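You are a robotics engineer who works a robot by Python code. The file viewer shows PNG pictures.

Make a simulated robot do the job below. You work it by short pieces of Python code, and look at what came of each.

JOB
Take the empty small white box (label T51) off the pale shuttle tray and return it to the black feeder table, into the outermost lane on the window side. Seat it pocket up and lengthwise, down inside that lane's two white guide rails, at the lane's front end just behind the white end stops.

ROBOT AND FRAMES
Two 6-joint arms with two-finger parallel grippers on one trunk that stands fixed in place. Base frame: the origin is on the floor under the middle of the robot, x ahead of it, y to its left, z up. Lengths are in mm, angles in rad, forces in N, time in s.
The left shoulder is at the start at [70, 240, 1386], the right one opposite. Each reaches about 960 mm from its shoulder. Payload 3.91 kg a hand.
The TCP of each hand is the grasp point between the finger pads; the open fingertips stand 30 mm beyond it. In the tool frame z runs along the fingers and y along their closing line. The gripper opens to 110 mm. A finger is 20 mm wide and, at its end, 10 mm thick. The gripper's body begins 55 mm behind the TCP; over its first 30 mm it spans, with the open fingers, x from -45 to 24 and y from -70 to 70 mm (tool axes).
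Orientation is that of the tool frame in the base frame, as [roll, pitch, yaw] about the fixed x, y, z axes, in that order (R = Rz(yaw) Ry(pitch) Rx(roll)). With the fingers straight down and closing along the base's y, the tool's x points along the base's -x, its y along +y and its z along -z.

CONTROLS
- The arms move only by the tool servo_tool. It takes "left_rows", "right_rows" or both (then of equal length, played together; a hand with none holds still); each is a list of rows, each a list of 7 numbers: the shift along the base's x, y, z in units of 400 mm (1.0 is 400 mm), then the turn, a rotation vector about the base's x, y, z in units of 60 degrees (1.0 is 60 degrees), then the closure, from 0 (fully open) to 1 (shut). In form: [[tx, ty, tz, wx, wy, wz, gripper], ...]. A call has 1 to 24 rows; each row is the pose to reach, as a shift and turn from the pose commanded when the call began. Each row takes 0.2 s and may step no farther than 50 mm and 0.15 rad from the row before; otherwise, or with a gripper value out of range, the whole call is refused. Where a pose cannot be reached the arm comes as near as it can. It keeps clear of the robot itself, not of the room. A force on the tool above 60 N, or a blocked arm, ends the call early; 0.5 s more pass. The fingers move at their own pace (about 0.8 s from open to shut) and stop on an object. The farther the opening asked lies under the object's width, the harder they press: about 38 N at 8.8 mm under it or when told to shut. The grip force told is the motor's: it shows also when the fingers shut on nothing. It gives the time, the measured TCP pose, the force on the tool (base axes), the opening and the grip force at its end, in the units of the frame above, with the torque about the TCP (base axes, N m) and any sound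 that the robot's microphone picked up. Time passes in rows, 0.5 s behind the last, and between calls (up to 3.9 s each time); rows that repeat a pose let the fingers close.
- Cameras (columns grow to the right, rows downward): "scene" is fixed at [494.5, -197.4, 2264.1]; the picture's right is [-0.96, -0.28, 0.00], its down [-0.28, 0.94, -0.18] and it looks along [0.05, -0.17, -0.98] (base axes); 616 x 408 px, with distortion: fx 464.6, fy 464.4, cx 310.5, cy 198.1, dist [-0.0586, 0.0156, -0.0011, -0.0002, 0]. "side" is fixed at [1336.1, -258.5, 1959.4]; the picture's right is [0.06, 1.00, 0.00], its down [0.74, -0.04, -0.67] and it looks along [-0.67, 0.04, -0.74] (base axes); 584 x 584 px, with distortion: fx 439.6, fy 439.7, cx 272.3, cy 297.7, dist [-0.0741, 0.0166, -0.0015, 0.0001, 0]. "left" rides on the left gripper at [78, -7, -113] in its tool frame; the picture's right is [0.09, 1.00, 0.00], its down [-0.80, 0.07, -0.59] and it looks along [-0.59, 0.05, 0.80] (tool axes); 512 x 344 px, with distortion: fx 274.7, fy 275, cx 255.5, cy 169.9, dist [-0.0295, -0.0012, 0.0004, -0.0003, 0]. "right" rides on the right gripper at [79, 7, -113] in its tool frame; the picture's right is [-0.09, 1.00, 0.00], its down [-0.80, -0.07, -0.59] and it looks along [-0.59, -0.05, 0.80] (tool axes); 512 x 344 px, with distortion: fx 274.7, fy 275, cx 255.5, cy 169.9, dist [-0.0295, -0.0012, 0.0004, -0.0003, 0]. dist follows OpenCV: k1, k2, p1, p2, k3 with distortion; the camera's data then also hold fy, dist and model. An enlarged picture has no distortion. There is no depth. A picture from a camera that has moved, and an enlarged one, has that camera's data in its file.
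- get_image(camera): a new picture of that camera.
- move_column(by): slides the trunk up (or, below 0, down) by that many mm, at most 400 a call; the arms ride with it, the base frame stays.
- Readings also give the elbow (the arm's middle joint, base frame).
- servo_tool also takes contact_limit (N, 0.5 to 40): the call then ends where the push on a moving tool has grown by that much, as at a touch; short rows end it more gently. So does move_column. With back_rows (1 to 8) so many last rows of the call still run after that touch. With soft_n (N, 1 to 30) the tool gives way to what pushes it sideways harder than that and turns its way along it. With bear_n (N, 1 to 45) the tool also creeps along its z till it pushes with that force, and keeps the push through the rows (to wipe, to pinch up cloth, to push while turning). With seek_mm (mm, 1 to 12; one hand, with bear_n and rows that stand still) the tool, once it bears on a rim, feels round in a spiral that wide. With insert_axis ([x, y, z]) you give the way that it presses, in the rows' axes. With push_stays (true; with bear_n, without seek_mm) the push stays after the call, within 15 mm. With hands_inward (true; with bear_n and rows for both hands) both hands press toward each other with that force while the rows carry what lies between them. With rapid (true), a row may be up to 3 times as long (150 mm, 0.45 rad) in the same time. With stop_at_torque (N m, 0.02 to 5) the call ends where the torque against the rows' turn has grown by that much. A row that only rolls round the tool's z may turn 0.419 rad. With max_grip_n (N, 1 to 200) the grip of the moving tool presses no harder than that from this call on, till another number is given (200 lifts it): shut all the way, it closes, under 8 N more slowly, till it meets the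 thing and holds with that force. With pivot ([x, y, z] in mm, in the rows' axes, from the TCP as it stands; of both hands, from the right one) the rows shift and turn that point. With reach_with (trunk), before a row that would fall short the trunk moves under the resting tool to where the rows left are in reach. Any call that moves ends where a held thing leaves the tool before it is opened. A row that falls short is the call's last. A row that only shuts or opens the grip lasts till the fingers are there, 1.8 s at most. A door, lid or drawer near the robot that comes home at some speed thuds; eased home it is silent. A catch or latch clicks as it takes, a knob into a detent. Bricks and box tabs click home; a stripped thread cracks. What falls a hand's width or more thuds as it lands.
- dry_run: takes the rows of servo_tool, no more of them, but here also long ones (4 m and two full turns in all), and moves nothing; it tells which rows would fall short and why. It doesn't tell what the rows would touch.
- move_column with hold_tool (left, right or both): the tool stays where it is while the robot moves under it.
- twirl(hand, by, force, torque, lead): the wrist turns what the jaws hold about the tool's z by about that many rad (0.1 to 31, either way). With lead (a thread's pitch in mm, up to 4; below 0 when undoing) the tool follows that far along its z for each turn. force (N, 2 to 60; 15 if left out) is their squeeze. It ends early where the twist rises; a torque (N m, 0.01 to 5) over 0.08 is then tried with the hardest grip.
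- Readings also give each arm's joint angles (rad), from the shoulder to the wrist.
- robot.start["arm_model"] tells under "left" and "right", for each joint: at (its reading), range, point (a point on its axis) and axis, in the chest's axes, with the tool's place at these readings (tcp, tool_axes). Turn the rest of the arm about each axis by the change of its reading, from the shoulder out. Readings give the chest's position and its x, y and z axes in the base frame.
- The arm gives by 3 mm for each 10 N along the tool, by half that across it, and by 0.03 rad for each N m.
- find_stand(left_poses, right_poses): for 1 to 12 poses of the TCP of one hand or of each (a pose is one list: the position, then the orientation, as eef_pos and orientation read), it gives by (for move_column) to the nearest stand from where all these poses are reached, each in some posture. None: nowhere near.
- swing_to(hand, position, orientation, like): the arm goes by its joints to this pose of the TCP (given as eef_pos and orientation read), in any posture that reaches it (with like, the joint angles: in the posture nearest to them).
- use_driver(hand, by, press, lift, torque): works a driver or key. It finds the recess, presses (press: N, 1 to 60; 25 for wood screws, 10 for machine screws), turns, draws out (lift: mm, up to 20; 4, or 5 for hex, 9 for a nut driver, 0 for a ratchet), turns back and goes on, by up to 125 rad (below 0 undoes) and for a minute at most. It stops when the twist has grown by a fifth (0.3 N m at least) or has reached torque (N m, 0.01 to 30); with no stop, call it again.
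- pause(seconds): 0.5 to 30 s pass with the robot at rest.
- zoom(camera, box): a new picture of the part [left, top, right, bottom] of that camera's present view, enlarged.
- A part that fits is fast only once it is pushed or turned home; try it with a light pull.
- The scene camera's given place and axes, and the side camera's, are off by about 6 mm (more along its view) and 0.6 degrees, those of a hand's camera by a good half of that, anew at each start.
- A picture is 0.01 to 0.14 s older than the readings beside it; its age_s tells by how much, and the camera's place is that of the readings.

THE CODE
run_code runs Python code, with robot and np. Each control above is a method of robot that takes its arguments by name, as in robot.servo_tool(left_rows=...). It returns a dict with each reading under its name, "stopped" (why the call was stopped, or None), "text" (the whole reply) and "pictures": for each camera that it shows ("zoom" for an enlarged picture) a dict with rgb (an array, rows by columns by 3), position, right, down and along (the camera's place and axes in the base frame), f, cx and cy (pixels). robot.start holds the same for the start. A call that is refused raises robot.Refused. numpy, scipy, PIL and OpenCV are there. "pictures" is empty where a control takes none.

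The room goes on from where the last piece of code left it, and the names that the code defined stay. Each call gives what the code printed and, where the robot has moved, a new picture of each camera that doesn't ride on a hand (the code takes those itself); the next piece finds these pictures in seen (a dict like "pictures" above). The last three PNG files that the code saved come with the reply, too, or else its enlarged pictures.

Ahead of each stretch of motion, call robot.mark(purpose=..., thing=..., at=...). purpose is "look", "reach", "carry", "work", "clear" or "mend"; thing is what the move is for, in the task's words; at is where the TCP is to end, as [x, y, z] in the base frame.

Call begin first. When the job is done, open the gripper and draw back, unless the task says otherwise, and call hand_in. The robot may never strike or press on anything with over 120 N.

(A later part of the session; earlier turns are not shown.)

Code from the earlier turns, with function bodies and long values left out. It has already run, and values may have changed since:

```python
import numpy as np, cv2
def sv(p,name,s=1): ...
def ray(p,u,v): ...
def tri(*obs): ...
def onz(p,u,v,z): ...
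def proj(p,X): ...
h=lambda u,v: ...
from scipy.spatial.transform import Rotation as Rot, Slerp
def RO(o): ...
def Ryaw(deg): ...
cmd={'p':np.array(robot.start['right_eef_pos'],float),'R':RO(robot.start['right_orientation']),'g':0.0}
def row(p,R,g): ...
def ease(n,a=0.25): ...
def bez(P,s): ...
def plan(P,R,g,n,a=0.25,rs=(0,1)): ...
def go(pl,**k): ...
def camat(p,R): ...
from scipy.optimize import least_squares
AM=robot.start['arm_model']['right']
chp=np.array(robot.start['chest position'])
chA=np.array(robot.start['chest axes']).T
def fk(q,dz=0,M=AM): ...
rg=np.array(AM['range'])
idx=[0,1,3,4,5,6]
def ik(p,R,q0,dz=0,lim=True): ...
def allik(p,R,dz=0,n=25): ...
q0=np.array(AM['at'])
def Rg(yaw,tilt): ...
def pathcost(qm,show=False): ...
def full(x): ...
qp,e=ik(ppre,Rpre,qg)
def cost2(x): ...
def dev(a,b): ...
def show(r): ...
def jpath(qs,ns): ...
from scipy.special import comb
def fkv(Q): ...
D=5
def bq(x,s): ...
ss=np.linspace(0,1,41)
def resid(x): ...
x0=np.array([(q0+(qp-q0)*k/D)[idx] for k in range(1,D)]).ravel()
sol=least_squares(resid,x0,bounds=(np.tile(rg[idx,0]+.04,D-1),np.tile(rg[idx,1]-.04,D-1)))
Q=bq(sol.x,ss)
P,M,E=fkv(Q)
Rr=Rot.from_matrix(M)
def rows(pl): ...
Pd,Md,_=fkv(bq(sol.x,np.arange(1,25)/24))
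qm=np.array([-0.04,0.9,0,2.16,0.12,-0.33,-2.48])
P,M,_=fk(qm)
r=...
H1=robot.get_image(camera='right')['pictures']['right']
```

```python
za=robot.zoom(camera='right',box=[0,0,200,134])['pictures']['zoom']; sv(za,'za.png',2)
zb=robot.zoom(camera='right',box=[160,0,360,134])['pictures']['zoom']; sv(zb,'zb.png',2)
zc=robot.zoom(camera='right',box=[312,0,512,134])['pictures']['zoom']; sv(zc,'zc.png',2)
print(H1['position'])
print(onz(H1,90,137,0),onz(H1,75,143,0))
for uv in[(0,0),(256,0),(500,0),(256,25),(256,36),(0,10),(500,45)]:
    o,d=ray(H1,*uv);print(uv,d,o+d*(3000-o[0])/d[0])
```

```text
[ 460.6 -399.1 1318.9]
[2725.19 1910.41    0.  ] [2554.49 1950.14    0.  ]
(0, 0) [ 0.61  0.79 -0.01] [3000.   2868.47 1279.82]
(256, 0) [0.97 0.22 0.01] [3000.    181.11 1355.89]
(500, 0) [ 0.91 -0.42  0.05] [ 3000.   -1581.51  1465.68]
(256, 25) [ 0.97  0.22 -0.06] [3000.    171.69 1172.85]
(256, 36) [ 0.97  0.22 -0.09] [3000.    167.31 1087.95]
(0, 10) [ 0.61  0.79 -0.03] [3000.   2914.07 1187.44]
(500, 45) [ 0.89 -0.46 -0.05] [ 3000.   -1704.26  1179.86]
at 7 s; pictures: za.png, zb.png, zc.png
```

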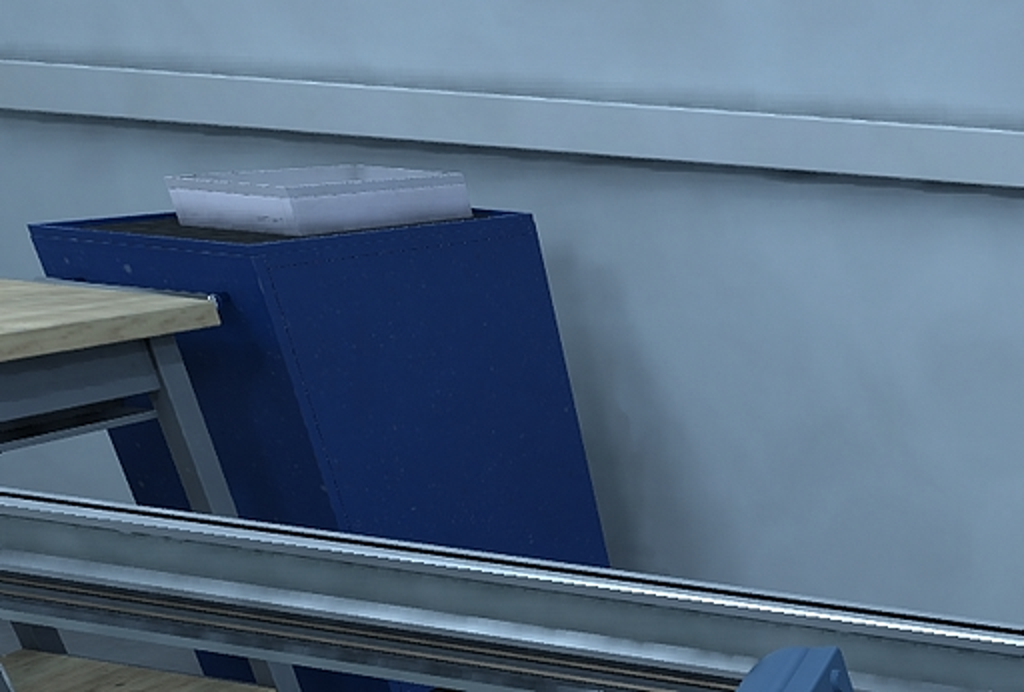

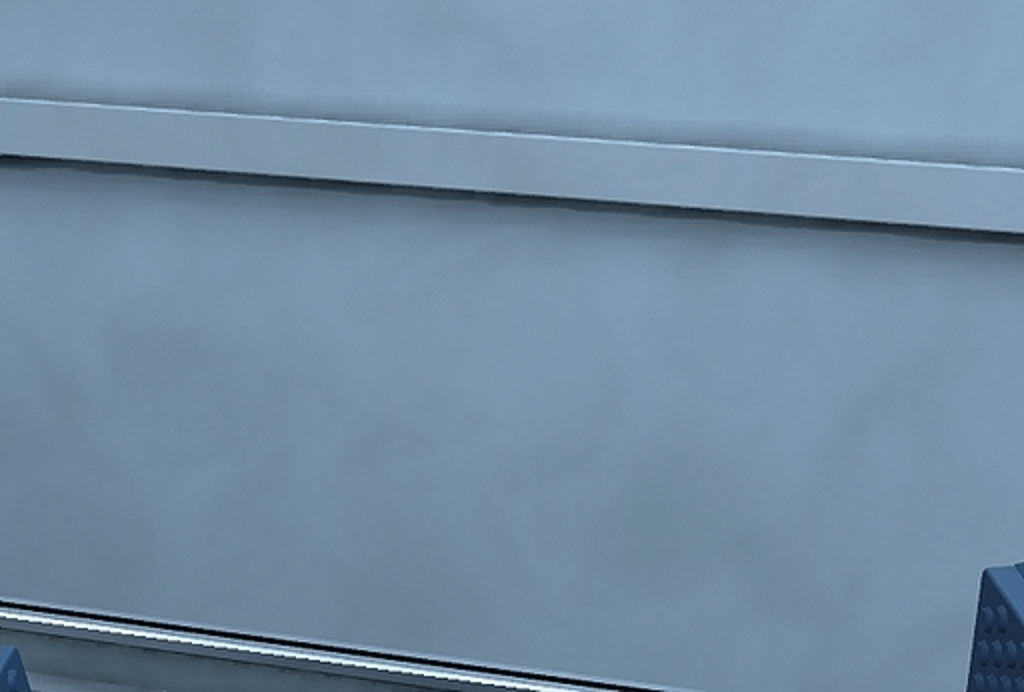

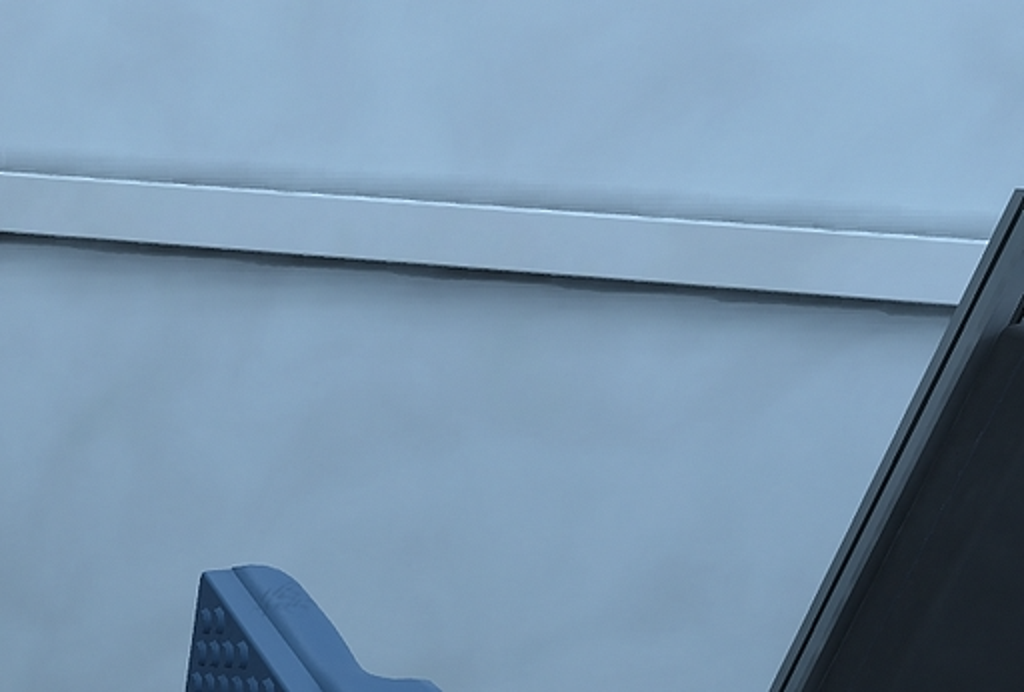

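```python
qc=np.array(r['right_joint angles'])
print('executed',dev(q0,qc))
for q in allik(cmd['p'],cmd['R']): print(q,dev(q0,q))
qs0=q0.copy();q0=qc
qg=np.array([.9,-.09,0,1,-.06,-1.9,1.3])
ppre=np.array([742,-186,1140.]);Rpre=Rot.from_euler('y',-9,degrees=True)*Rg(-71.6,8)
qp,e=ik(ppre,Rpre,qg);print(qp,e,'direct',dev(q0,qp))
x0=np.array([(q0+(qp-q0)*k/D)[idx] for k in range(1,D)]).ravel()
sol=least_squares(resid,x0,bounds=(np.tile(rg[idx,0]+.04,D-1),np.tile(rg[idx,1]-.04,D-1)))
for x in (x0,sol.x):
    Q=bq(x,ss);P,M,E=fkv(Q);Rr=Rot.from_matrix(M)
    print(np.linalg.norm(np.diff(P,axis=0),axis=1).sum(),(Rr[1:]*Rr[:-1].inv()).magnitude().sum())
    for i in range(0,41,2):
        c=camat(P[i],Rr[i])
        print(ss[i].round(2),Q[i],P[i].round(),'view',ray(c,256,100)[1],'top',round(max(ray(c,*uv)[1][2] for uv in[(0,0),(256,0),(511,0),(0,200),(511,200),(256,190)]),2),E[i].round())
```

```text
executed (np.float64(203.16864985526558), np.float64(1252.5872033539024))
[-0.04  0.9   0.    2.16  0.12 -0.33 -2.48] (np.float64(153.48764167183265), np.float64(1249.7395241691793))
[-0.85  2.24  0.    2.16  2.22  1.26  2.62] (np.float64(202.8241149902751), np.float64(1249.7395241691793))
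[ 0.88 -0.15  0.    1.28 -0.27 -1.96  1.24] 3.081387079299546e-13 direct (np.float64(248.0408005779032), np.float64(1046.0692862217525))
726.8811218010476 2.624653654454294
0.0 [-0.83  2.21  0.    2.17  2.21  1.24  2.6 ] [ 574. -376. 1253.] view [ 0.94  0.19 -0.29] top 0.06 [ 264. -569. 1538.]
0.05 [-0.74  2.1   0.    2.13  2.09  1.08  2.53] [ 579. -393. 1267.] view [ 0.94  0.21 -0.27] top 0.13 [ 223. -595. 1524.]
0.1 [-0.66  1.98  0.    2.08  1.96  0.92  2.47] [ 581. -411. 1276.] view [ 0.94  0.2  -0.26] top 0.21 [ 184. -617. 1503.]
0.15 [-0.57  1.86  0.    2.04  1.84  0.76  2.4 ] [ 582. -431. 1280.] view [ 0.95  0.18 -0.25] top 0.29 [ 149. -634. 1474.]
0.2 [-0.49  1.74  0.    1.99  1.72  0.6   2.33] [ 584. -451. 1277.] view [ 0.96  0.15 -0.25] top 0.35 [ 119. -645. 1439.]
0.25 [-0.4   1.62  0.    1.95  1.59  0.44  2.26] [ 586. -471. 1268.] view [ 0.96  0.1  -0.25] top 0.39 [  96. -650. 1398.]
0.3 [-0.32  1.51  0.    1.9   1.47  0.28  2.19] [ 591. -491. 1253.] view [ 0.97  0.04 -0.26] top 0.42 [  80. -650. 1355.]
0.35 [-0.23  1.39  0.    1.86  1.34  0.12  2.13] [ 598. -510. 1234.] view [ 0.96 -0.04 -0.27] top 0.43 [  71. -644. 1309.]
0.4 [-0.15  1.27  0.    1.81  1.22 -0.04  2.06] [ 608. -525. 1210.] view [ 0.95 -0.11 -0.29] top 0.43 [  71. -632. 1263.]
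0.45 [-0.06  1.15  0.    1.77  1.1  -0.2   1.99] [ 621. -537. 1184.] view [ 0.93 -0.19 -0.32] top 0.4 [  79. -615. 1218.]
0.5 [ 0.02  1.03  0.    1.72  0.97 -0.36  1.92] [ 635. -543. 1155.] view [ 0.9  -0.26 -0.36] top 0.36 [  94. -593. 1177.]
0.55 [ 0.11  0.91  0.    1.68  0.85 -0.52  1.85] [ 652. -543. 1127.] view [ 0.85 -0.33 -0.41] top 0.32 [ 116. -565. 1140.]
0.6 [ 0.19  0.8   0.    1.63  0.72 -0.68  1.78] [ 670. -534. 1100.] view [ 0.8  -0.38 -0.46] top 0.29 [ 144. -534. 1109.]
0.65 [ 0.28  0.68  0.    1.59  0.6  -0.84  1.72] [ 688. -516. 1077.] view [ 0.74 -0.42 -0.52] top 0.26 [ 177. -498. 1085.]
0.7 [ 0.37  0.56  0.    1.54  0.48 -1.    1.65] [ 707. -489. 1059.] view [ 0.68 -0.45 -0.58] top 0.2 [ 212. -458. 1069.]
0.75 [ 0.45  0.44  0.    1.5   0.35 -1.16  1.58] [ 724. -453. 1048.] view [ 0.61 -0.46 -0.64] top 0.13 [ 249. -416. 1061.]
0.8 [ 0.54  0.32  0.    1.45  0.23 -1.32  1.51] [ 739. -409. 1046.] view [ 0.54 -0.47 -0.7 ] top 0.05 [ 285. -371. 1062.]
0.85 [ 0.62  0.2   0.    1.41  0.1  -1.48  1.44] [ 749. -359. 1054.] view [ 0.47 -0.47 -0.74] top -0.04 [ 319. -324. 1071.]
0.9 [ 0.71  0.09  0.    1.36 -0.02 -1.64  1.38] [ 754. -304. 1073.] view [ 0.4  -0.47 -0.78] top -0.13 [ 350. -276. 1089.]
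0.95 [ 0.79 -0.03  0.    1.32 -0.15 -1.8   1.31] [ 752. -246. 1102.] view [ 0.33 -0.48 -0.81] top -0.22 [ 375. -228. 1113.]
1.0 [ 0.88 -0.15  0.    1.28 -0.27 -1.96  1.24] [ 742. -186. 1140.] view [ 0.26 -0.49 -0.83] top -0.31 [ 394. -179. 1143.]
341.09529056564804 2.1902057416771354
0.0 [-0.83  2.21  0.    2.17  2.21  1.24  2.6 ] [ 574. -376. 1253.] view [ 0.94  0.19 -0.29] top 0.06 [ 264. -569. 1538.]
0.05 [-0.74  2.07  0.    2.16  2.09  1.01  2.53] [ 567. -382. 1250.] view [ 0.91  0.24 -0.34] top 0.06 [ 217. -600. 1517.]
0.1 [-0.64  1.92  0.    2.15  1.98  0.78  2.47] [ 559. -387. 1249.] view [ 0.89  0.27 -0.38] top 0.06 [ 168. -626. 1486.]
0.15 [-0.53  1.76  0.    2.14  1.87  0.54  2.42] [ 552. -390. 1248.] view [ 0.86  0.29 -0.41] top 0.08 [ 125. -643. 1444.]
0.2 [-0.41  1.61  0.    2.12  1.76  0.3   2.37] [ 549. -391. 1243.] view [ 0.85  0.31 -0.44] top 0.09 [  93. -650. 1391.]
0.25 [-0.29  1.45  0.    2.11  1.66  0.06  2.33] [ 549. -388. 1237.] view [ 0.83  0.31 -0.47] top 0.09 [  74. -648. 1333.]
0.3 [-0.17  1.3   0.    2.09  1.56 -0.17  2.28] [ 554. -382. 1228.] view [ 0.81  0.3  -0.5 ] top 0.09 [  70. -635. 1274.]
0.35 [-0.06  1.15  0.    2.07  1.46 -0.39  2.24] [ 563. -373. 1218.] view [ 0.8   0.29 -0.53] top 0.08 [  79. -615. 1219.]
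0.4 [ 0.05  1.01  0.    2.05  1.37 -0.61  2.19] [ 575. -363. 1208.] view [ 0.78  0.26 -0.57] top 0.07 [  99. -588. 1170.]
0.45 [ 0.15  0.88  0.    2.02  1.27 -0.81  2.13] [ 590. -350. 1199.] view [ 0.76  0.23 -0.61] top 0.04 [ 127. -556. 1131.]
0.5 [ 0.24  0.75  0.    1.99  1.16 -1.    2.07] [ 606. -336. 1190.] view [ 0.73  0.19 -0.65] top 0.01 [ 159. -521. 1100.]
0.55 [ 0.32  0.63  0.    1.96  1.05 -1.18  2.01] [ 623. -322. 1183.] view [ 0.71  0.15 -0.69] top -0.03 [ 193. -483. 1079.]
0.6 [ 0.4   0.52  0.    1.92  0.93 -1.34  1.93] [ 639. -308. 1176.] view [ 0.68  0.09 -0.73] top -0.08 [ 226. -445. 1066.]
0.65 [ 0.47  0.42  0.    1.87  0.81 -1.48  1.85] [ 655. -294. 1169.] view [ 0.64  0.04 -0.77] top -0.13 [ 257. -406. 1061.]
0.7 [ 0.54  0.32  0.    1.82  0.67 -1.61  1.76] [ 671. -280. 1163.] view [ 0.6  -0.03 -0.8 ] top -0.16 [ 285. -368. 1061.]
0.75 [ 0.6   0.22  0.    1.76  0.52 -1.72  1.67] [ 685. -265. 1158.] view [ 0.55 -0.09 -0.83] top -0.18 [ 310. -331. 1067.]
0.8 [ 0.65  0.13  0.    1.69  0.37 -1.8   1.57] [ 697. -250. 1153.] view [ 0.49 -0.16 -0.85] top -0.2 [ 332. -296. 1076.]
0.85 [ 0.71  0.05  0.    1.61  0.21 -1.87  1.48] [ 709. -234. 1148.] view [ 0.44 -0.23 -0.87] top -0.23 [ 351. -262. 1089.]
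0.9 [ 0.77 -0.02  0.    1.51  0.05 -1.92  1.39] [ 721. -218. 1145.] view [ 0.38 -0.31 -0.87] top -0.26 [ 368. -232. 1105.]
0.95 [ 0.82 -0.09  0.    1.4  -0.11 -1.95  1.31] [ 731. -202. 1143.] view [ 0.32 -0.4  -0.86] top -0.29 [ 382. -204. 1123.]
1.0 [ 0.88 -0.15  0.    1.28 -0.27 -1.96  1.24] [ 742. -186. 1140.] view [ 0.26 -0.49 -0.83] top -0.31 [ 394. -179. 1143.]
at 7 s; pictures: none, as the robot has not moved
```

```python
def pieces(qa,qb,n,ea=0.2,corr=True,g=(0,0)):
    s=ease(n,ea);Q=qa+(qb-qa)*s[:,None];P,M,E=fkv(Q)
    Pa,Ma,_=fk(qa);dP=cmd['p']-Pa;dR=cmd['R']*Rot.from_matrix(Ma).inv()
    return [(p+dP,dR*Rot.from_matrix(m),g[0]+(g[1]-g[0])*t) for p,m,t in zip(P,M,s)]
def steps(pl):
    R=np.vstack([np.zeros(7),rows(pl)]);d=np.diff(R,axis=0)
    return (np.linalg.norm(d[:,:3],axis=1).max()*400).round(1),(np.linalg.norm(d[:,3:6],axis=1).max()*np.pi/3).round(3)
for ql in ([0.12,0.72,0,2.12,2.1,0.3,1.85],[0.2,0.6,0,2.1,2.1,0.3,1.7],[0.2,0.7,0,2.05,1.5,-0.35,2.2]):
    ql=np.array(ql);P,M,pts=fk(ql);c=camat(P,Rot.from_matrix(M))
    print(ql,P.round(),'z',M[:,2],'top',[ray(c,u,0)[1] for u in(0,256,511)],'elbow',pts[3].round(),dev(q0,ql),dev(ql,qp))
    print('  postures',allik(P,Rot.from_matrix(M)))
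    for n in (10,16):
        pl=pieces(q0,ql,n);print('  ',n,steps(pl),robot.dry_run(right_rows=rows(pl))['text'])
```

```text
[0.12 0.72 0.   2.12 2.1  0.3  1.85] [ 584. -388. 1353.] z [0.83 0.05 0.55] top [array([0.56, 0.66, 0.5 ]), array([0.87, 0.07, 0.48]), array([ 0.79, -0.56,  0.27])] elbow [ 126. -511. 1083.] (np.float64(90.10604778918774), np.float64(1252.5872033539024)) (np.float64(61.008322726980985), np.float64(1127.3905754620473))
  postures [array([0.12, 0.72, 0.  , 2.12, 2.1 , 0.3 , 1.85]), array([ 0.12,  0.72,  0.  ,  2.12, -1.04, -0.3 , -1.29]), array([-0.86,  2.42,  0.  ,  2.12, -0.8 , -1.84, -0.21])]
   10 (np.float64(32.7), np.float64(0.103)) every row is in reach
   16 (np.float64(22.6), np.float64(0.067)) every row is in reach
[0.2 0.6 0.  2.1 2.1 0.3 1.7] [ 594. -382. 1371.] z [ 0.8  -0.01  0.61] top [array([0.57, 0.62, 0.54]), array([0.84, 0.  , 0.54]), array([ 0.72, -0.62,  0.32])] elbow [ 156. -472. 1059.] (np.float64(103.86192349340999), np.float64(1252.5872033539024)) (np.float64(69.52269233821345), np.float64(1132.5398027833019))
  postures [array([0.2, 0.6, 0. , 2.1, 2.1, 0.3, 1.7]), array([ 0.2 ,  0.6 ,  0.  ,  2.1 , -1.04, -0.3 , -1.44]), array([-0.87,  2.54,  0.  ,  2.1 , -0.64, -1.96, -0.18])]
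   10 (np.float64(38.5), np.float64(0.109)) every row is in reach
   16 (np.float64(26.6), np.float64(0.072)) every row is in reach
[ 0.2   0.7   0.    2.05  1.5  -0.35  2.2 ] [ 604. -309. 1309.] z [0.81 0.53 0.26] top [array([ 0.35,  0.94, -0.01]), array([0.84, 0.51, 0.19]), array([ 0.94, -0.13,  0.32])] elbow [ 151. -505. 1083.] (np.float64(58.66691633442671), np.float64(1252.5872033539024)) (np.float64(85.63619852791612), np.float64(1121.8402968258915))
  postures [array([ 0.2 ,  0.7 ,  0.  ,  2.05,  1.5 , -0.35,  2.2 ]), array([-0.84,  2.44,  0.  ,  2.05,  1.97,  1.38,  2.71]), array([ 0.2 ,  0.7 ,  0.  ,  2.05, -1.64,  0.35, -0.94]), array([-0.84,  2.44,  0.  ,  2.05, -1.17, -1.38, -0.44])]
   10 (np.float64(36.8), np.float64(0.077)) every row is in reach
   16 (np.float64(25.1), np.float64(0.05)) every row is in reach
at 7 s; pictures: scene, side
```

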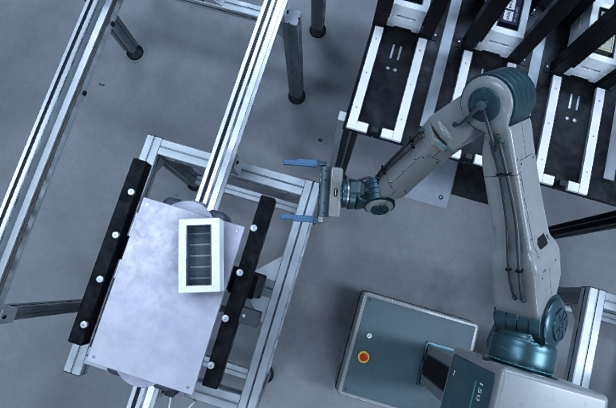

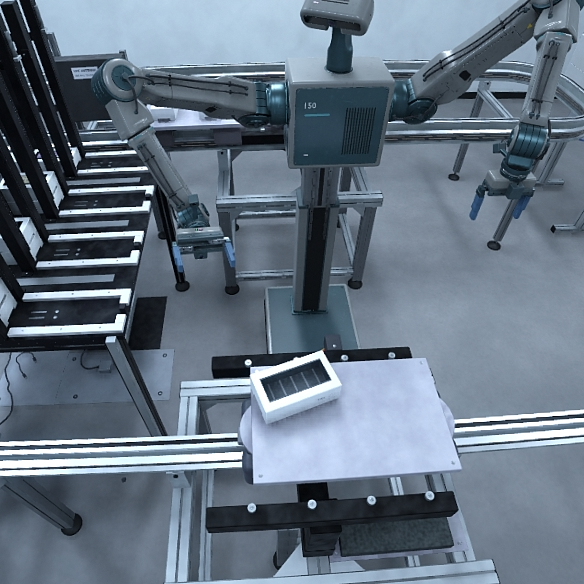

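```python
ql=np.array([0.12,0.72,0,2.12,2.1,0.3,1.85])
print('whole way:',robot.dry_run(right_rows=rows(jpath([q0,ql,qp],[10,14])))['text'])
pl=pieces(q0,ql,16)
robot.mark(purpose='look',thing='window side of the feeder table',at=[float(x) for x in pl[-1][0]])
r=go(pl)
H2=robot.get_image(camera='right')['pictures']['right'];sv(H2,'h2.png',2)
```

```text
whole way: right hand would fall short: row 4 (row 4: the arm can't take that pose from this posture; short by 7.0 mm and 0.017 rad; another posture of the arm reaches the last pose; with reach_with the robot looks for a place from which the rows are in reach)
time: 10.7
right_eef_pos: [586.7, -387.9, 1350.1]
right_orientation: [-0.21, -0.973, -2.831]
right_ft_force: [0.2, -0.6, -0.6]
right_torque: [0.0, 0.01, 0.0]
right_opening: 110.1
right_grip_force: 0.1
right_joint angles: [-0.86, 2.423, 0.0, 2.124, 2.344, 1.843, 2.932]
right_elbow: [315.8, -509.7, 1574.5]
right joints allow a turn about the tool's z of: [0.0, -5.934]
trunk travel left (down, up): [-881.0, 59.0]
chest position: [3.8, 0.5, 1386.2]
chest axes: [[1.0, 0.0, -0.0027], [0.0, 1.0, 0.0001], [0.0027, -0.0001, 1.0]]
at 11 s; pictures: scene, side, h2.png
```

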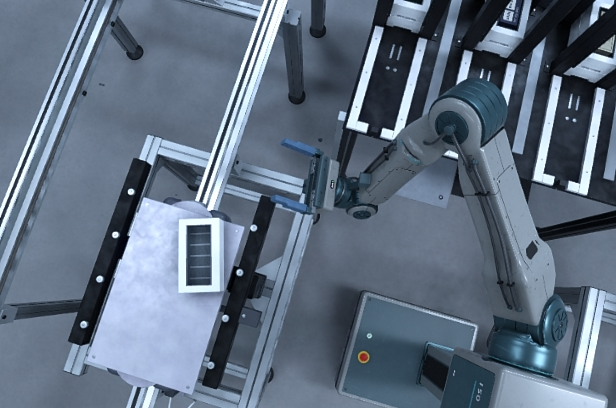

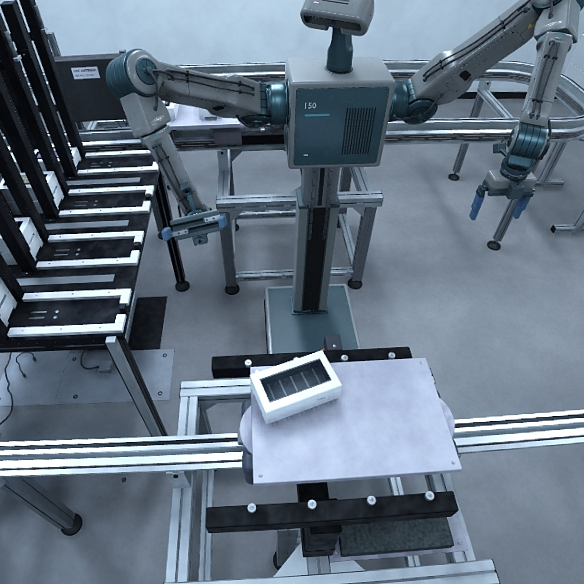

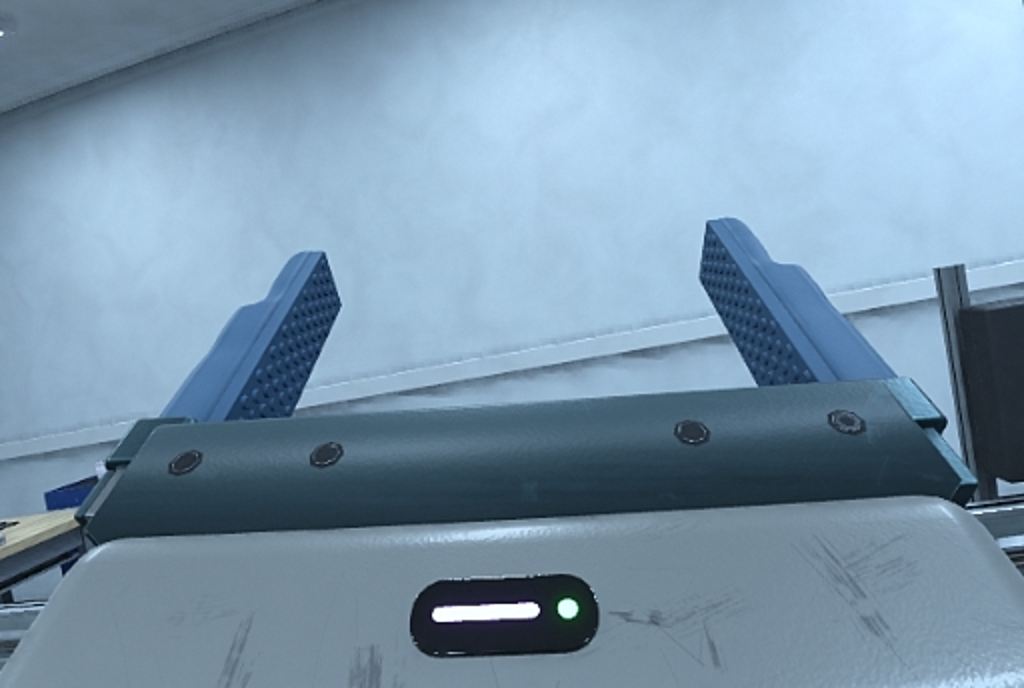

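```python
za=robot.zoom(camera='right',box=[440,0,512,50])['pictures']['zoom']; sv(za,'za.png',2)
zb=robot.zoom(camera='right',box=[0,0,90,60])['pictures']['zoom']; sv(zb,'zb.png',1)
zc=robot.zoom(camera='side',box=[0,0,110,80])['pictures']['zoom']; sv(zc,'zc.png',1.5)
for uv in[(511,0),(511,60),(511,130),(0,56),(160,0)]:
    o,d=ray(H2,*uv);print(uv,d,o+d*(3000-o[0])/d[0])
```

```text
(511, 0) [ 0.79 -0.56  0.26] [ 3000.   -2227.29  2206.88]
(511, 60) [ 0.82 -0.56  0.12] [ 3000.   -2149.87  1737.  ]
(511, 130) [ 0.84 -0.54 -0.06] [ 3000.   -2067.27  1179.75]
(0, 56) [0.58 0.72 0.39] [3000.   2765.85 3061.69]
(160, 0) [0.78 0.34 0.52] [3000.    701.1  3044.15]
at 11 s; pictures: za.png, zb.png, zc.png
```

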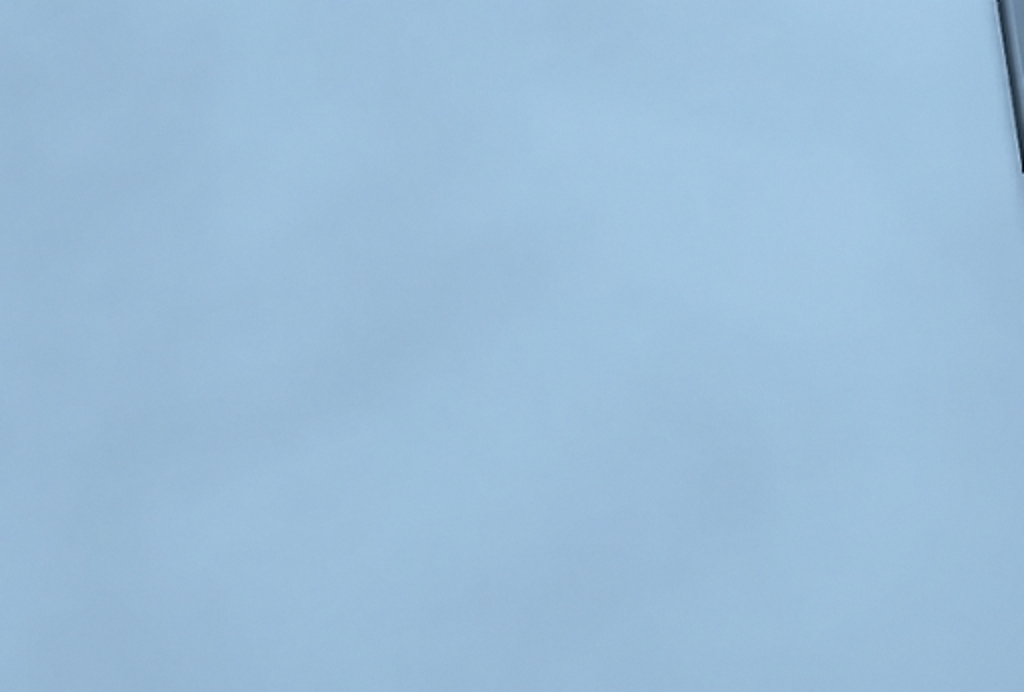

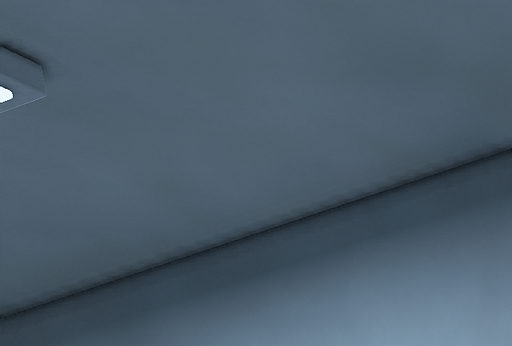

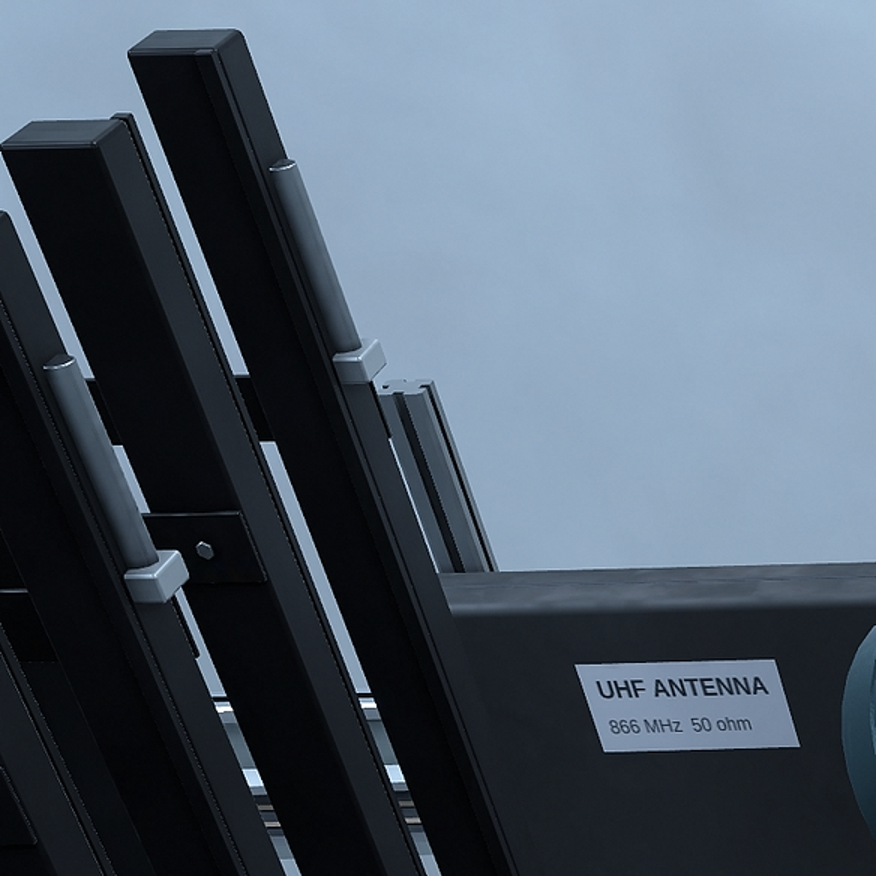

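```python
for x in (387,-387,-473):
  for yaw in (-90,90):
    print(x,yaw,robot.find_stand(right_poses=[[x,-790,968,*Ryaw(yaw).as_euler('xyz')]])['text'])
    for q in allik([x,-790,968],Ryaw(yaw),n=50): print('    ',q,fk(q)[2][3].round())
```

```text
387 -90 by: 0.0
     [-0.08  1.22  0.    1.12 -1.86  1.35 -2.01] [  78. -625. 1243.]
     [-0.08  1.22  0.    1.12  1.28 -1.35  1.14] [  78. -625. 1243.]
387 90 by: 0.0
     [-0.08  1.22  0.    1.12  1.28 -1.35 -2.01] [  78. -625. 1243.]
     [-0.08  1.22  0.    1.12 -1.86  1.35  1.14] [  78. -625. 1243.]
-387 -90 by: -200.0
     [ 2.44  2.28  0.    0.58 -0.62 -1.51 -0.88] [-119. -552. 1196.]
     [2.44 2.28 0.   0.58 2.52 1.51 2.26] [-119. -552. 1196.]
-387 90 by: -200.0
     [ 2.44  2.28  0.    0.58  2.52  1.51 -0.88] [-119. -552. 1197.]
     [ 2.44  2.28  0.    0.58 -0.62 -1.51  2.26] [-119. -552. 1197.]
-473 -90 by: None
-473 90 by: None
at 11 s; pictures: scene, side
```

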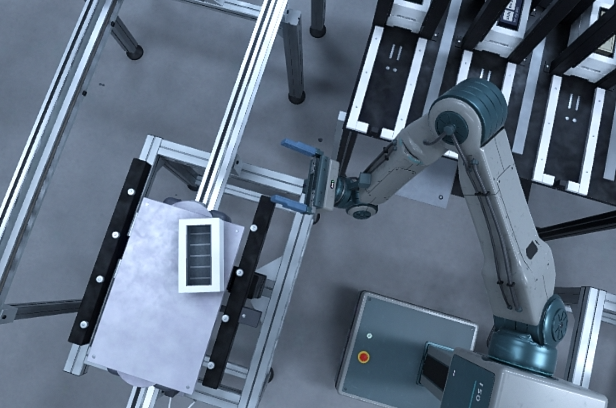

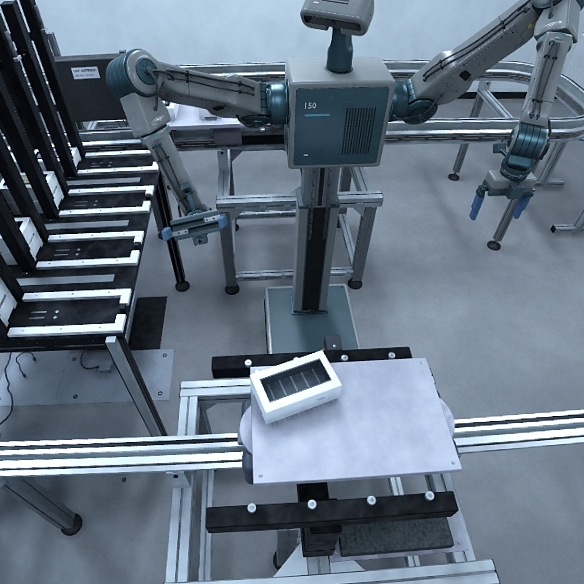

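```python
qc=np.array(r['right_joint angles'])
def Rlook(az,el,roll=0):
    az,el=np.radians([az,el]);z=np.array([np.cos(az)*np.cos(el),np.sin(az)*np.cos(el),np.sin(el)])
    x=np.array([0,0,1.])-z[2]*z;x/=np.linalg.norm(x)
    return Rot.from_matrix(np.c_[x,np.cross(z,x),z])*Rot.from_euler('z',roll,degrees=True)
qa=np.array([0.0,0.75,0,2.0,1.7,1.3,2.2]);Wp=fk(qa)[2][5];Rl=Rlook(-62,22)
ql,e=ik(Wp+190*Rl.as_matrix()[:,2],Rl,qa);print(ql,e,fk(ql)[0],fk(ql)[2][3],Wp)
c=camat(fk(ql)[0],Rl)
for uv in[(0,0),(256,0),(511,0),(0,200),(256,190),(511,190)]:
    d=ray(c,*uv)[1];print(uv,np.degrees([np.arctan2(d[1],d[0]),np.arcsin(d[2])]))
def jb(cps,n,ea=0.2,g=(0,0)):
    s=ease(n,ea);Q=np.array([bez(cps,t) for t in s]);P,M,E=fkv(Q)
    Pa,Ma,_=fk(cps[0]);dP=cmd['p']-Pa;dR=cmd['R']*Rot.from_matrix(Ma).inv()
    return [(p+dP,dR*Rot.from_matrix(m),g[0]+(g[1]-g[0])*t) for p,m,t in zip(P,M,s)],Q
def dls(pl,q,lam,it,sub=2):
    q=q.copy();Pa,Ma,_=fk(q);dP=cmd['p']-Pa;prev=(cmd['p'],cmd['R']);out=[]
    for p,R,_ in pl:
        for t in np.arange(1,sub+1)/sub:
            pt=prev[0]+(p-prev[0])*t-dP;Rt=Rot.from_rotvec((R*prev[1].inv()).as_rotvec()*t)*prev[1]
            for _ in range(it):
                Q=np.tile(q,(7,1));Q[np.arange(1,7),idx]+=1e-5;P,M,_=fkv(Q);Rr=Rot.from_matrix(M)
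                J=np.vstack([(P[1:]-P[0]).T/1000,.3*(Rr[1:]*Rr[0].inv()).as_rotvec().T])/1e-5
                e=np.r_[(pt-P[0])/1000,.3*(Rt*Rr[0].inv()).as_rotvec()]
                dq=J.T@np.linalg.solve(J@J.T+lam**2*np.eye(6),e);dq*=min(1,.2/np.abs(dq).max())
                q[idx]=np.clip(q[idx]+dq,rg[idx,0],rg[idx,1])
        prev=(p,R);out.append(q.copy())
    return np.array(out)
c1=qc+(ql-qc)/3;c2=qc+(ql-qc)*2/3;c1[0]=-0.3;c2[0]=-0.45
for n in (14,16,18,20):
    pl,Q=jb([qc,c1,c2,ql],n)
    qt=ql.copy();qt[1]=0.2;qt[0]=.4;Pt,Mt,_=fk(qt)
    print(n,steps(pl),robot.dry_run(right_rows=rows(pl+[(Pt,Rot.from_matrix(Mt),0)]))['text'])
    for lam,it in((.003,20),(.02,20),(.05,10)): print('    ',dls(pl,qc,lam,it)[:,1])
print(np.array([w[0] for w in pl]).round())
```

```text
[0.   0.75 0.   2.   2.05 1.29 1.34] 5.023024545369416e-13 [ 507.31 -586.08 1253.86] [  89.06 -520.03 1086.25] [ 424.61 -430.54 1182.68]
(0, 0) [-20.56  17.07]
(256, 0) [-61.79  17.44]
(511, 0) [-101.74   11.09]
(0, 200) [-13.99 -11.7 ]
(256, 190) [-58.79 -18.65]
(511, 190) [-104.62  -16.72]
14 (np.float64(50.6), np.float64(0.157)) right hand would fall short: row 10, 11, 12, 13, 14, 15 (row 10: joint 5 at its end (1 is at the shoulder); short by 9.0 mm and 0.035 rad; another posture of the arm reaches the last pose; with reach_with the robot looks for a place from which the rows are in reach)
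     [2.39 2.31 2.18 2.03 1.87 1.71 1.63 1.68 1.84 2.   2.15 2.28 2.36 2.39]
     [2.39 2.31 2.18 2.03 1.87 1.71 1.57 1.46 1.3  1.15 0.99 0.86 0.78 0.75]
     [2.39 2.31 2.18 2.03 1.87 1.73 1.62 1.59 1.52 1.15 0.99 0.86 0.78 0.75]
16 (np.float64(44.1), np.float64(0.143)) right hand would fall short: row 12, 13, 14, 15, 16, 17 (row 12: joint 5 at its end (1 is at the shoulder); short by 23.0 mm and 0.087 rad; another posture of the arm reaches the last pose; with reach_with the robot looks for a place from which the rows are in reach)
     [2.4  2.34 2.23 2.1  1.97 1.83 1.69 1.59 1.49 1.34 1.2  1.07 0.94 0.84 0.77 0.75]
     [2.4  2.34 2.23 2.1  1.97 1.83 1.69 1.57 1.49 1.34 1.2  1.07 0.94 0.84 0.77 0.75]
     [2.4  2.34 2.23 2.1  1.97 1.84 1.71 1.62 1.58 1.48 1.2  1.07 0.94 0.84 0.77 0.75]
18 (np.float64(40.4), np.float64(0.127)) right hand would fall short: row 13, 14, 15, 16, 17, 18, 19 (row 13: joint 5 at its end (1 is at the shoulder); short by 12.0 mm and 0.035 rad; another posture of the arm reaches the last pose; with reach_with the robot looks for a place from which the rows are in reach)
     [2.4  2.35 2.27 2.16 2.04 1.93 1.8  1.67 1.51 1.51 1.37 1.25 1.13 1.01 0.9  0.82 0.77 0.75]
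     [2.4  2.35 2.27 2.16 2.04 1.93 1.8  1.67 1.57 1.52 1.37 1.25 1.13 1.01 0.9  0.82 0.77 0.75]
     [2.4  2.35 2.27 2.16 2.04 1.93 1.81 1.69 1.62 1.58 1.51 1.25 1.13 1.01 0.9  0.82 0.77 0.75]
20 (np.float64(35.6), np.float64(0.114)) right hand would fall short: row 15, 16, 17, 18, 19, 20, 21 (row 15: joint 5 at its end (1 is at the shoulder); short by 20.0 mm and 0.07 rad; another posture of the arm reaches the last pose; with reach_with the robot looks for a place from which the rows are in reach)
     [2.41 2.37 2.3  2.21 2.1  2.   1.89 1.78 1.66 1.63 1.61 1.75 1.86 1.97 2.07 2.18 2.27 2.34 2.38 2.39]
     [2.41 2.37 2.3  2.21 2.1  2.   1.89 1.78 1.66 1.57 1.55 1.39 1.28 1.18 1.07 0.96 0.87 0.81 0.77 0.75]
     [2.41 2.37 2.3  2.21 2.1  2.   1.89 1.78 1.68 1.61 1.58 1.52 1.28 1.18 1.07 0.96 0.87 0.81 0.77 0.75]
[[ 587. -392. 1355.]
 [ 585. -405. 1369.]
 [ 580. -426. 1389.]
 [ 571. -454. 1409.]
 [ 559. -484. 1422.]
 [ 547. -511. 1426.]
 [ 535. -536. 1423.]
 [ 524. -559. 1413.]
 [ 514. -578. 1398.]
 [ 505. -593. 1380.]
 [ 497. -605. 1359.]
 [ 490. -614. 1337.]
 [ 486. -619. 1315.]
 [ 484. -620. 1294.]
 [ 485. -617. 1276.]
 [ 490. -610. 1261.]
 [ 497. -601. 1253.]
 [ 505. -593. 1251.]
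 [ 510. -588. 1251.]
 [ 512. -586. 1251.]]
at 11 s; pictures: scene, side
```

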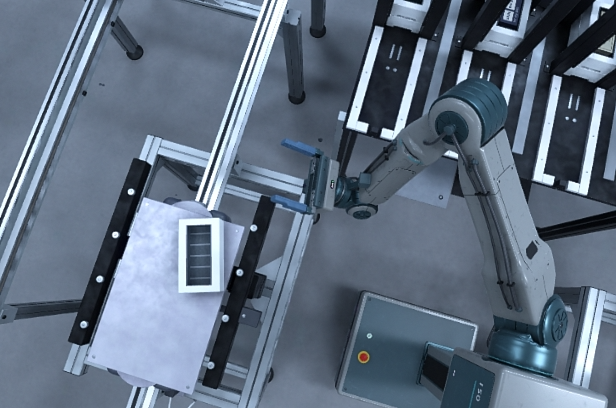

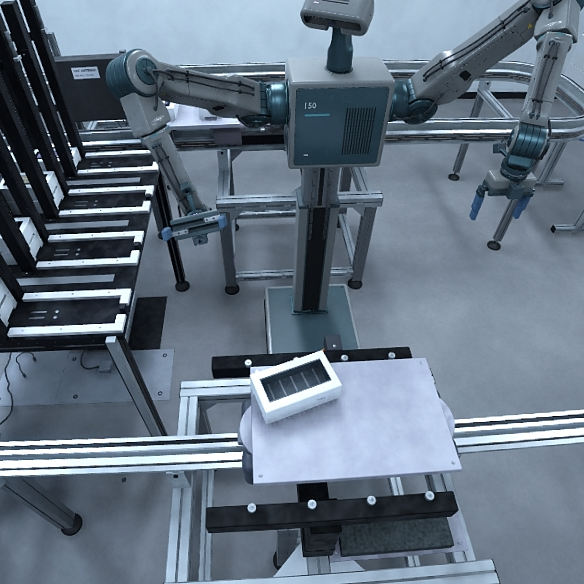

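```python
def over(pl,Q,mm,c=1.5,w=0.3):
    return [(p+np.array([0,-mm*np.exp(-((q[1]-c)/w)**2),0]),R,g) for (p,R,g),q in zip(pl,Q)]
import re
def short(t): return t[:170]
for mm in (3,6,10):
  for n in (16,18,20):
    pl,Q=jb([qc,c1,c2,ql],n);pl=over(pl,Q,mm)
    print(mm,n,steps(pl),short(robot.dry_run(right_rows=rows(pl+[(Pt,Rot.from_matrix(Mt),0)]))['text']))
```

```text
3 16 (np.float64(44.1), np.float64(0.143)) every row is in reach
3 18 (np.float64(40.4), np.float64(0.127)) every row is in reach
3 20 (np.float64(35.6), np.float64(0.114)) right hand would fall short: row 15, 16, 17, 18, 19, 20, 21 (row 15: joint 5 at its end (1 is at the shoulder); short by 20.0 mm and 0.07 rad; another posture of the arm 
6 16 (np.float64(44.2), np.float64(0.143)) every row is in reach
6 18 (np.float64(40.4), np.float64(0.127)) every row is in reach
6 20 (np.float64(35.6), np.float64(0.114)) every row is in reach
10 16 (np.float64(44.2), np.float64(0.143)) right hand would fall short: row 9 (row 9: the arm can't take that pose from this posture; short by 33.0 mm and 0.105 rad; another posture of the arm reaches the last pos
10 18 (np.float64(40.4), np.float64(0.127)) right hand would fall short: row 9 (row 9: the arm can't take that pose from this posture; short by 12.0 mm and 0.035 rad; another posture of the arm reaches the last pos
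10 20 (np.float64(35.6), np.float64(0.114)) every row is in reach
at 11 s; pictures: scene, side
```

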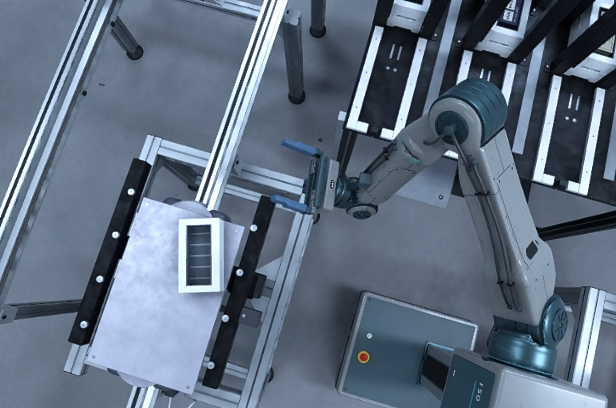

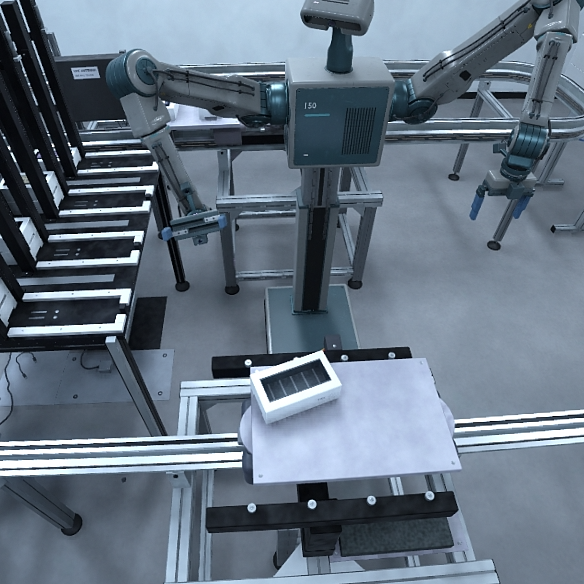

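```python
pl,Q=jb([qc,c1,c2,ql],20);pl=over(pl,Q,6.5)
t=robot.dry_run(right_rows=rows(pl+[(Pt,Rot.from_matrix(Mt),0)]))['text'];print(t)
assert t.startswith('every')
robot.mark(purpose='look',thing='window side of the feeder table',at=[float(x) for x in pl[-1][0]])
r=go(pl)
H3=robot.get_image(camera='right')['pictures']['right'];sv(H3,'h3.png',2)
```

```text
every row is in reach
time: 15.0
right_eef_pos: [512.4, -586.3, 1252.0]
right_orientation: [0.017, -1.189, 2.049]
right_ft_force: [-0.1, 0.7, 0.5]
right_torque: [0.01, 0.01, 0.01]
right_opening: 110.1
right_grip_force: 0.0
right_joint angles: [0.003, 0.75, 0.0, 1.997, 2.049, 1.285, 1.34]
right_elbow: [91.3, -518.6, 1084.5]
right joints allow a turn about the tool's z of: [1.571, -4.363]
trunk travel left (down, up): [-881.0, 59.0]
chest position: [3.0, 0.4, 1386.1]
chest axes: [[1.0, 0.0, -0.0022], [0.0, 1.0, 0.0001], [0.0022, -0.0001, 1.0]]
at 15 s; pictures: scene, side, h3.png
```

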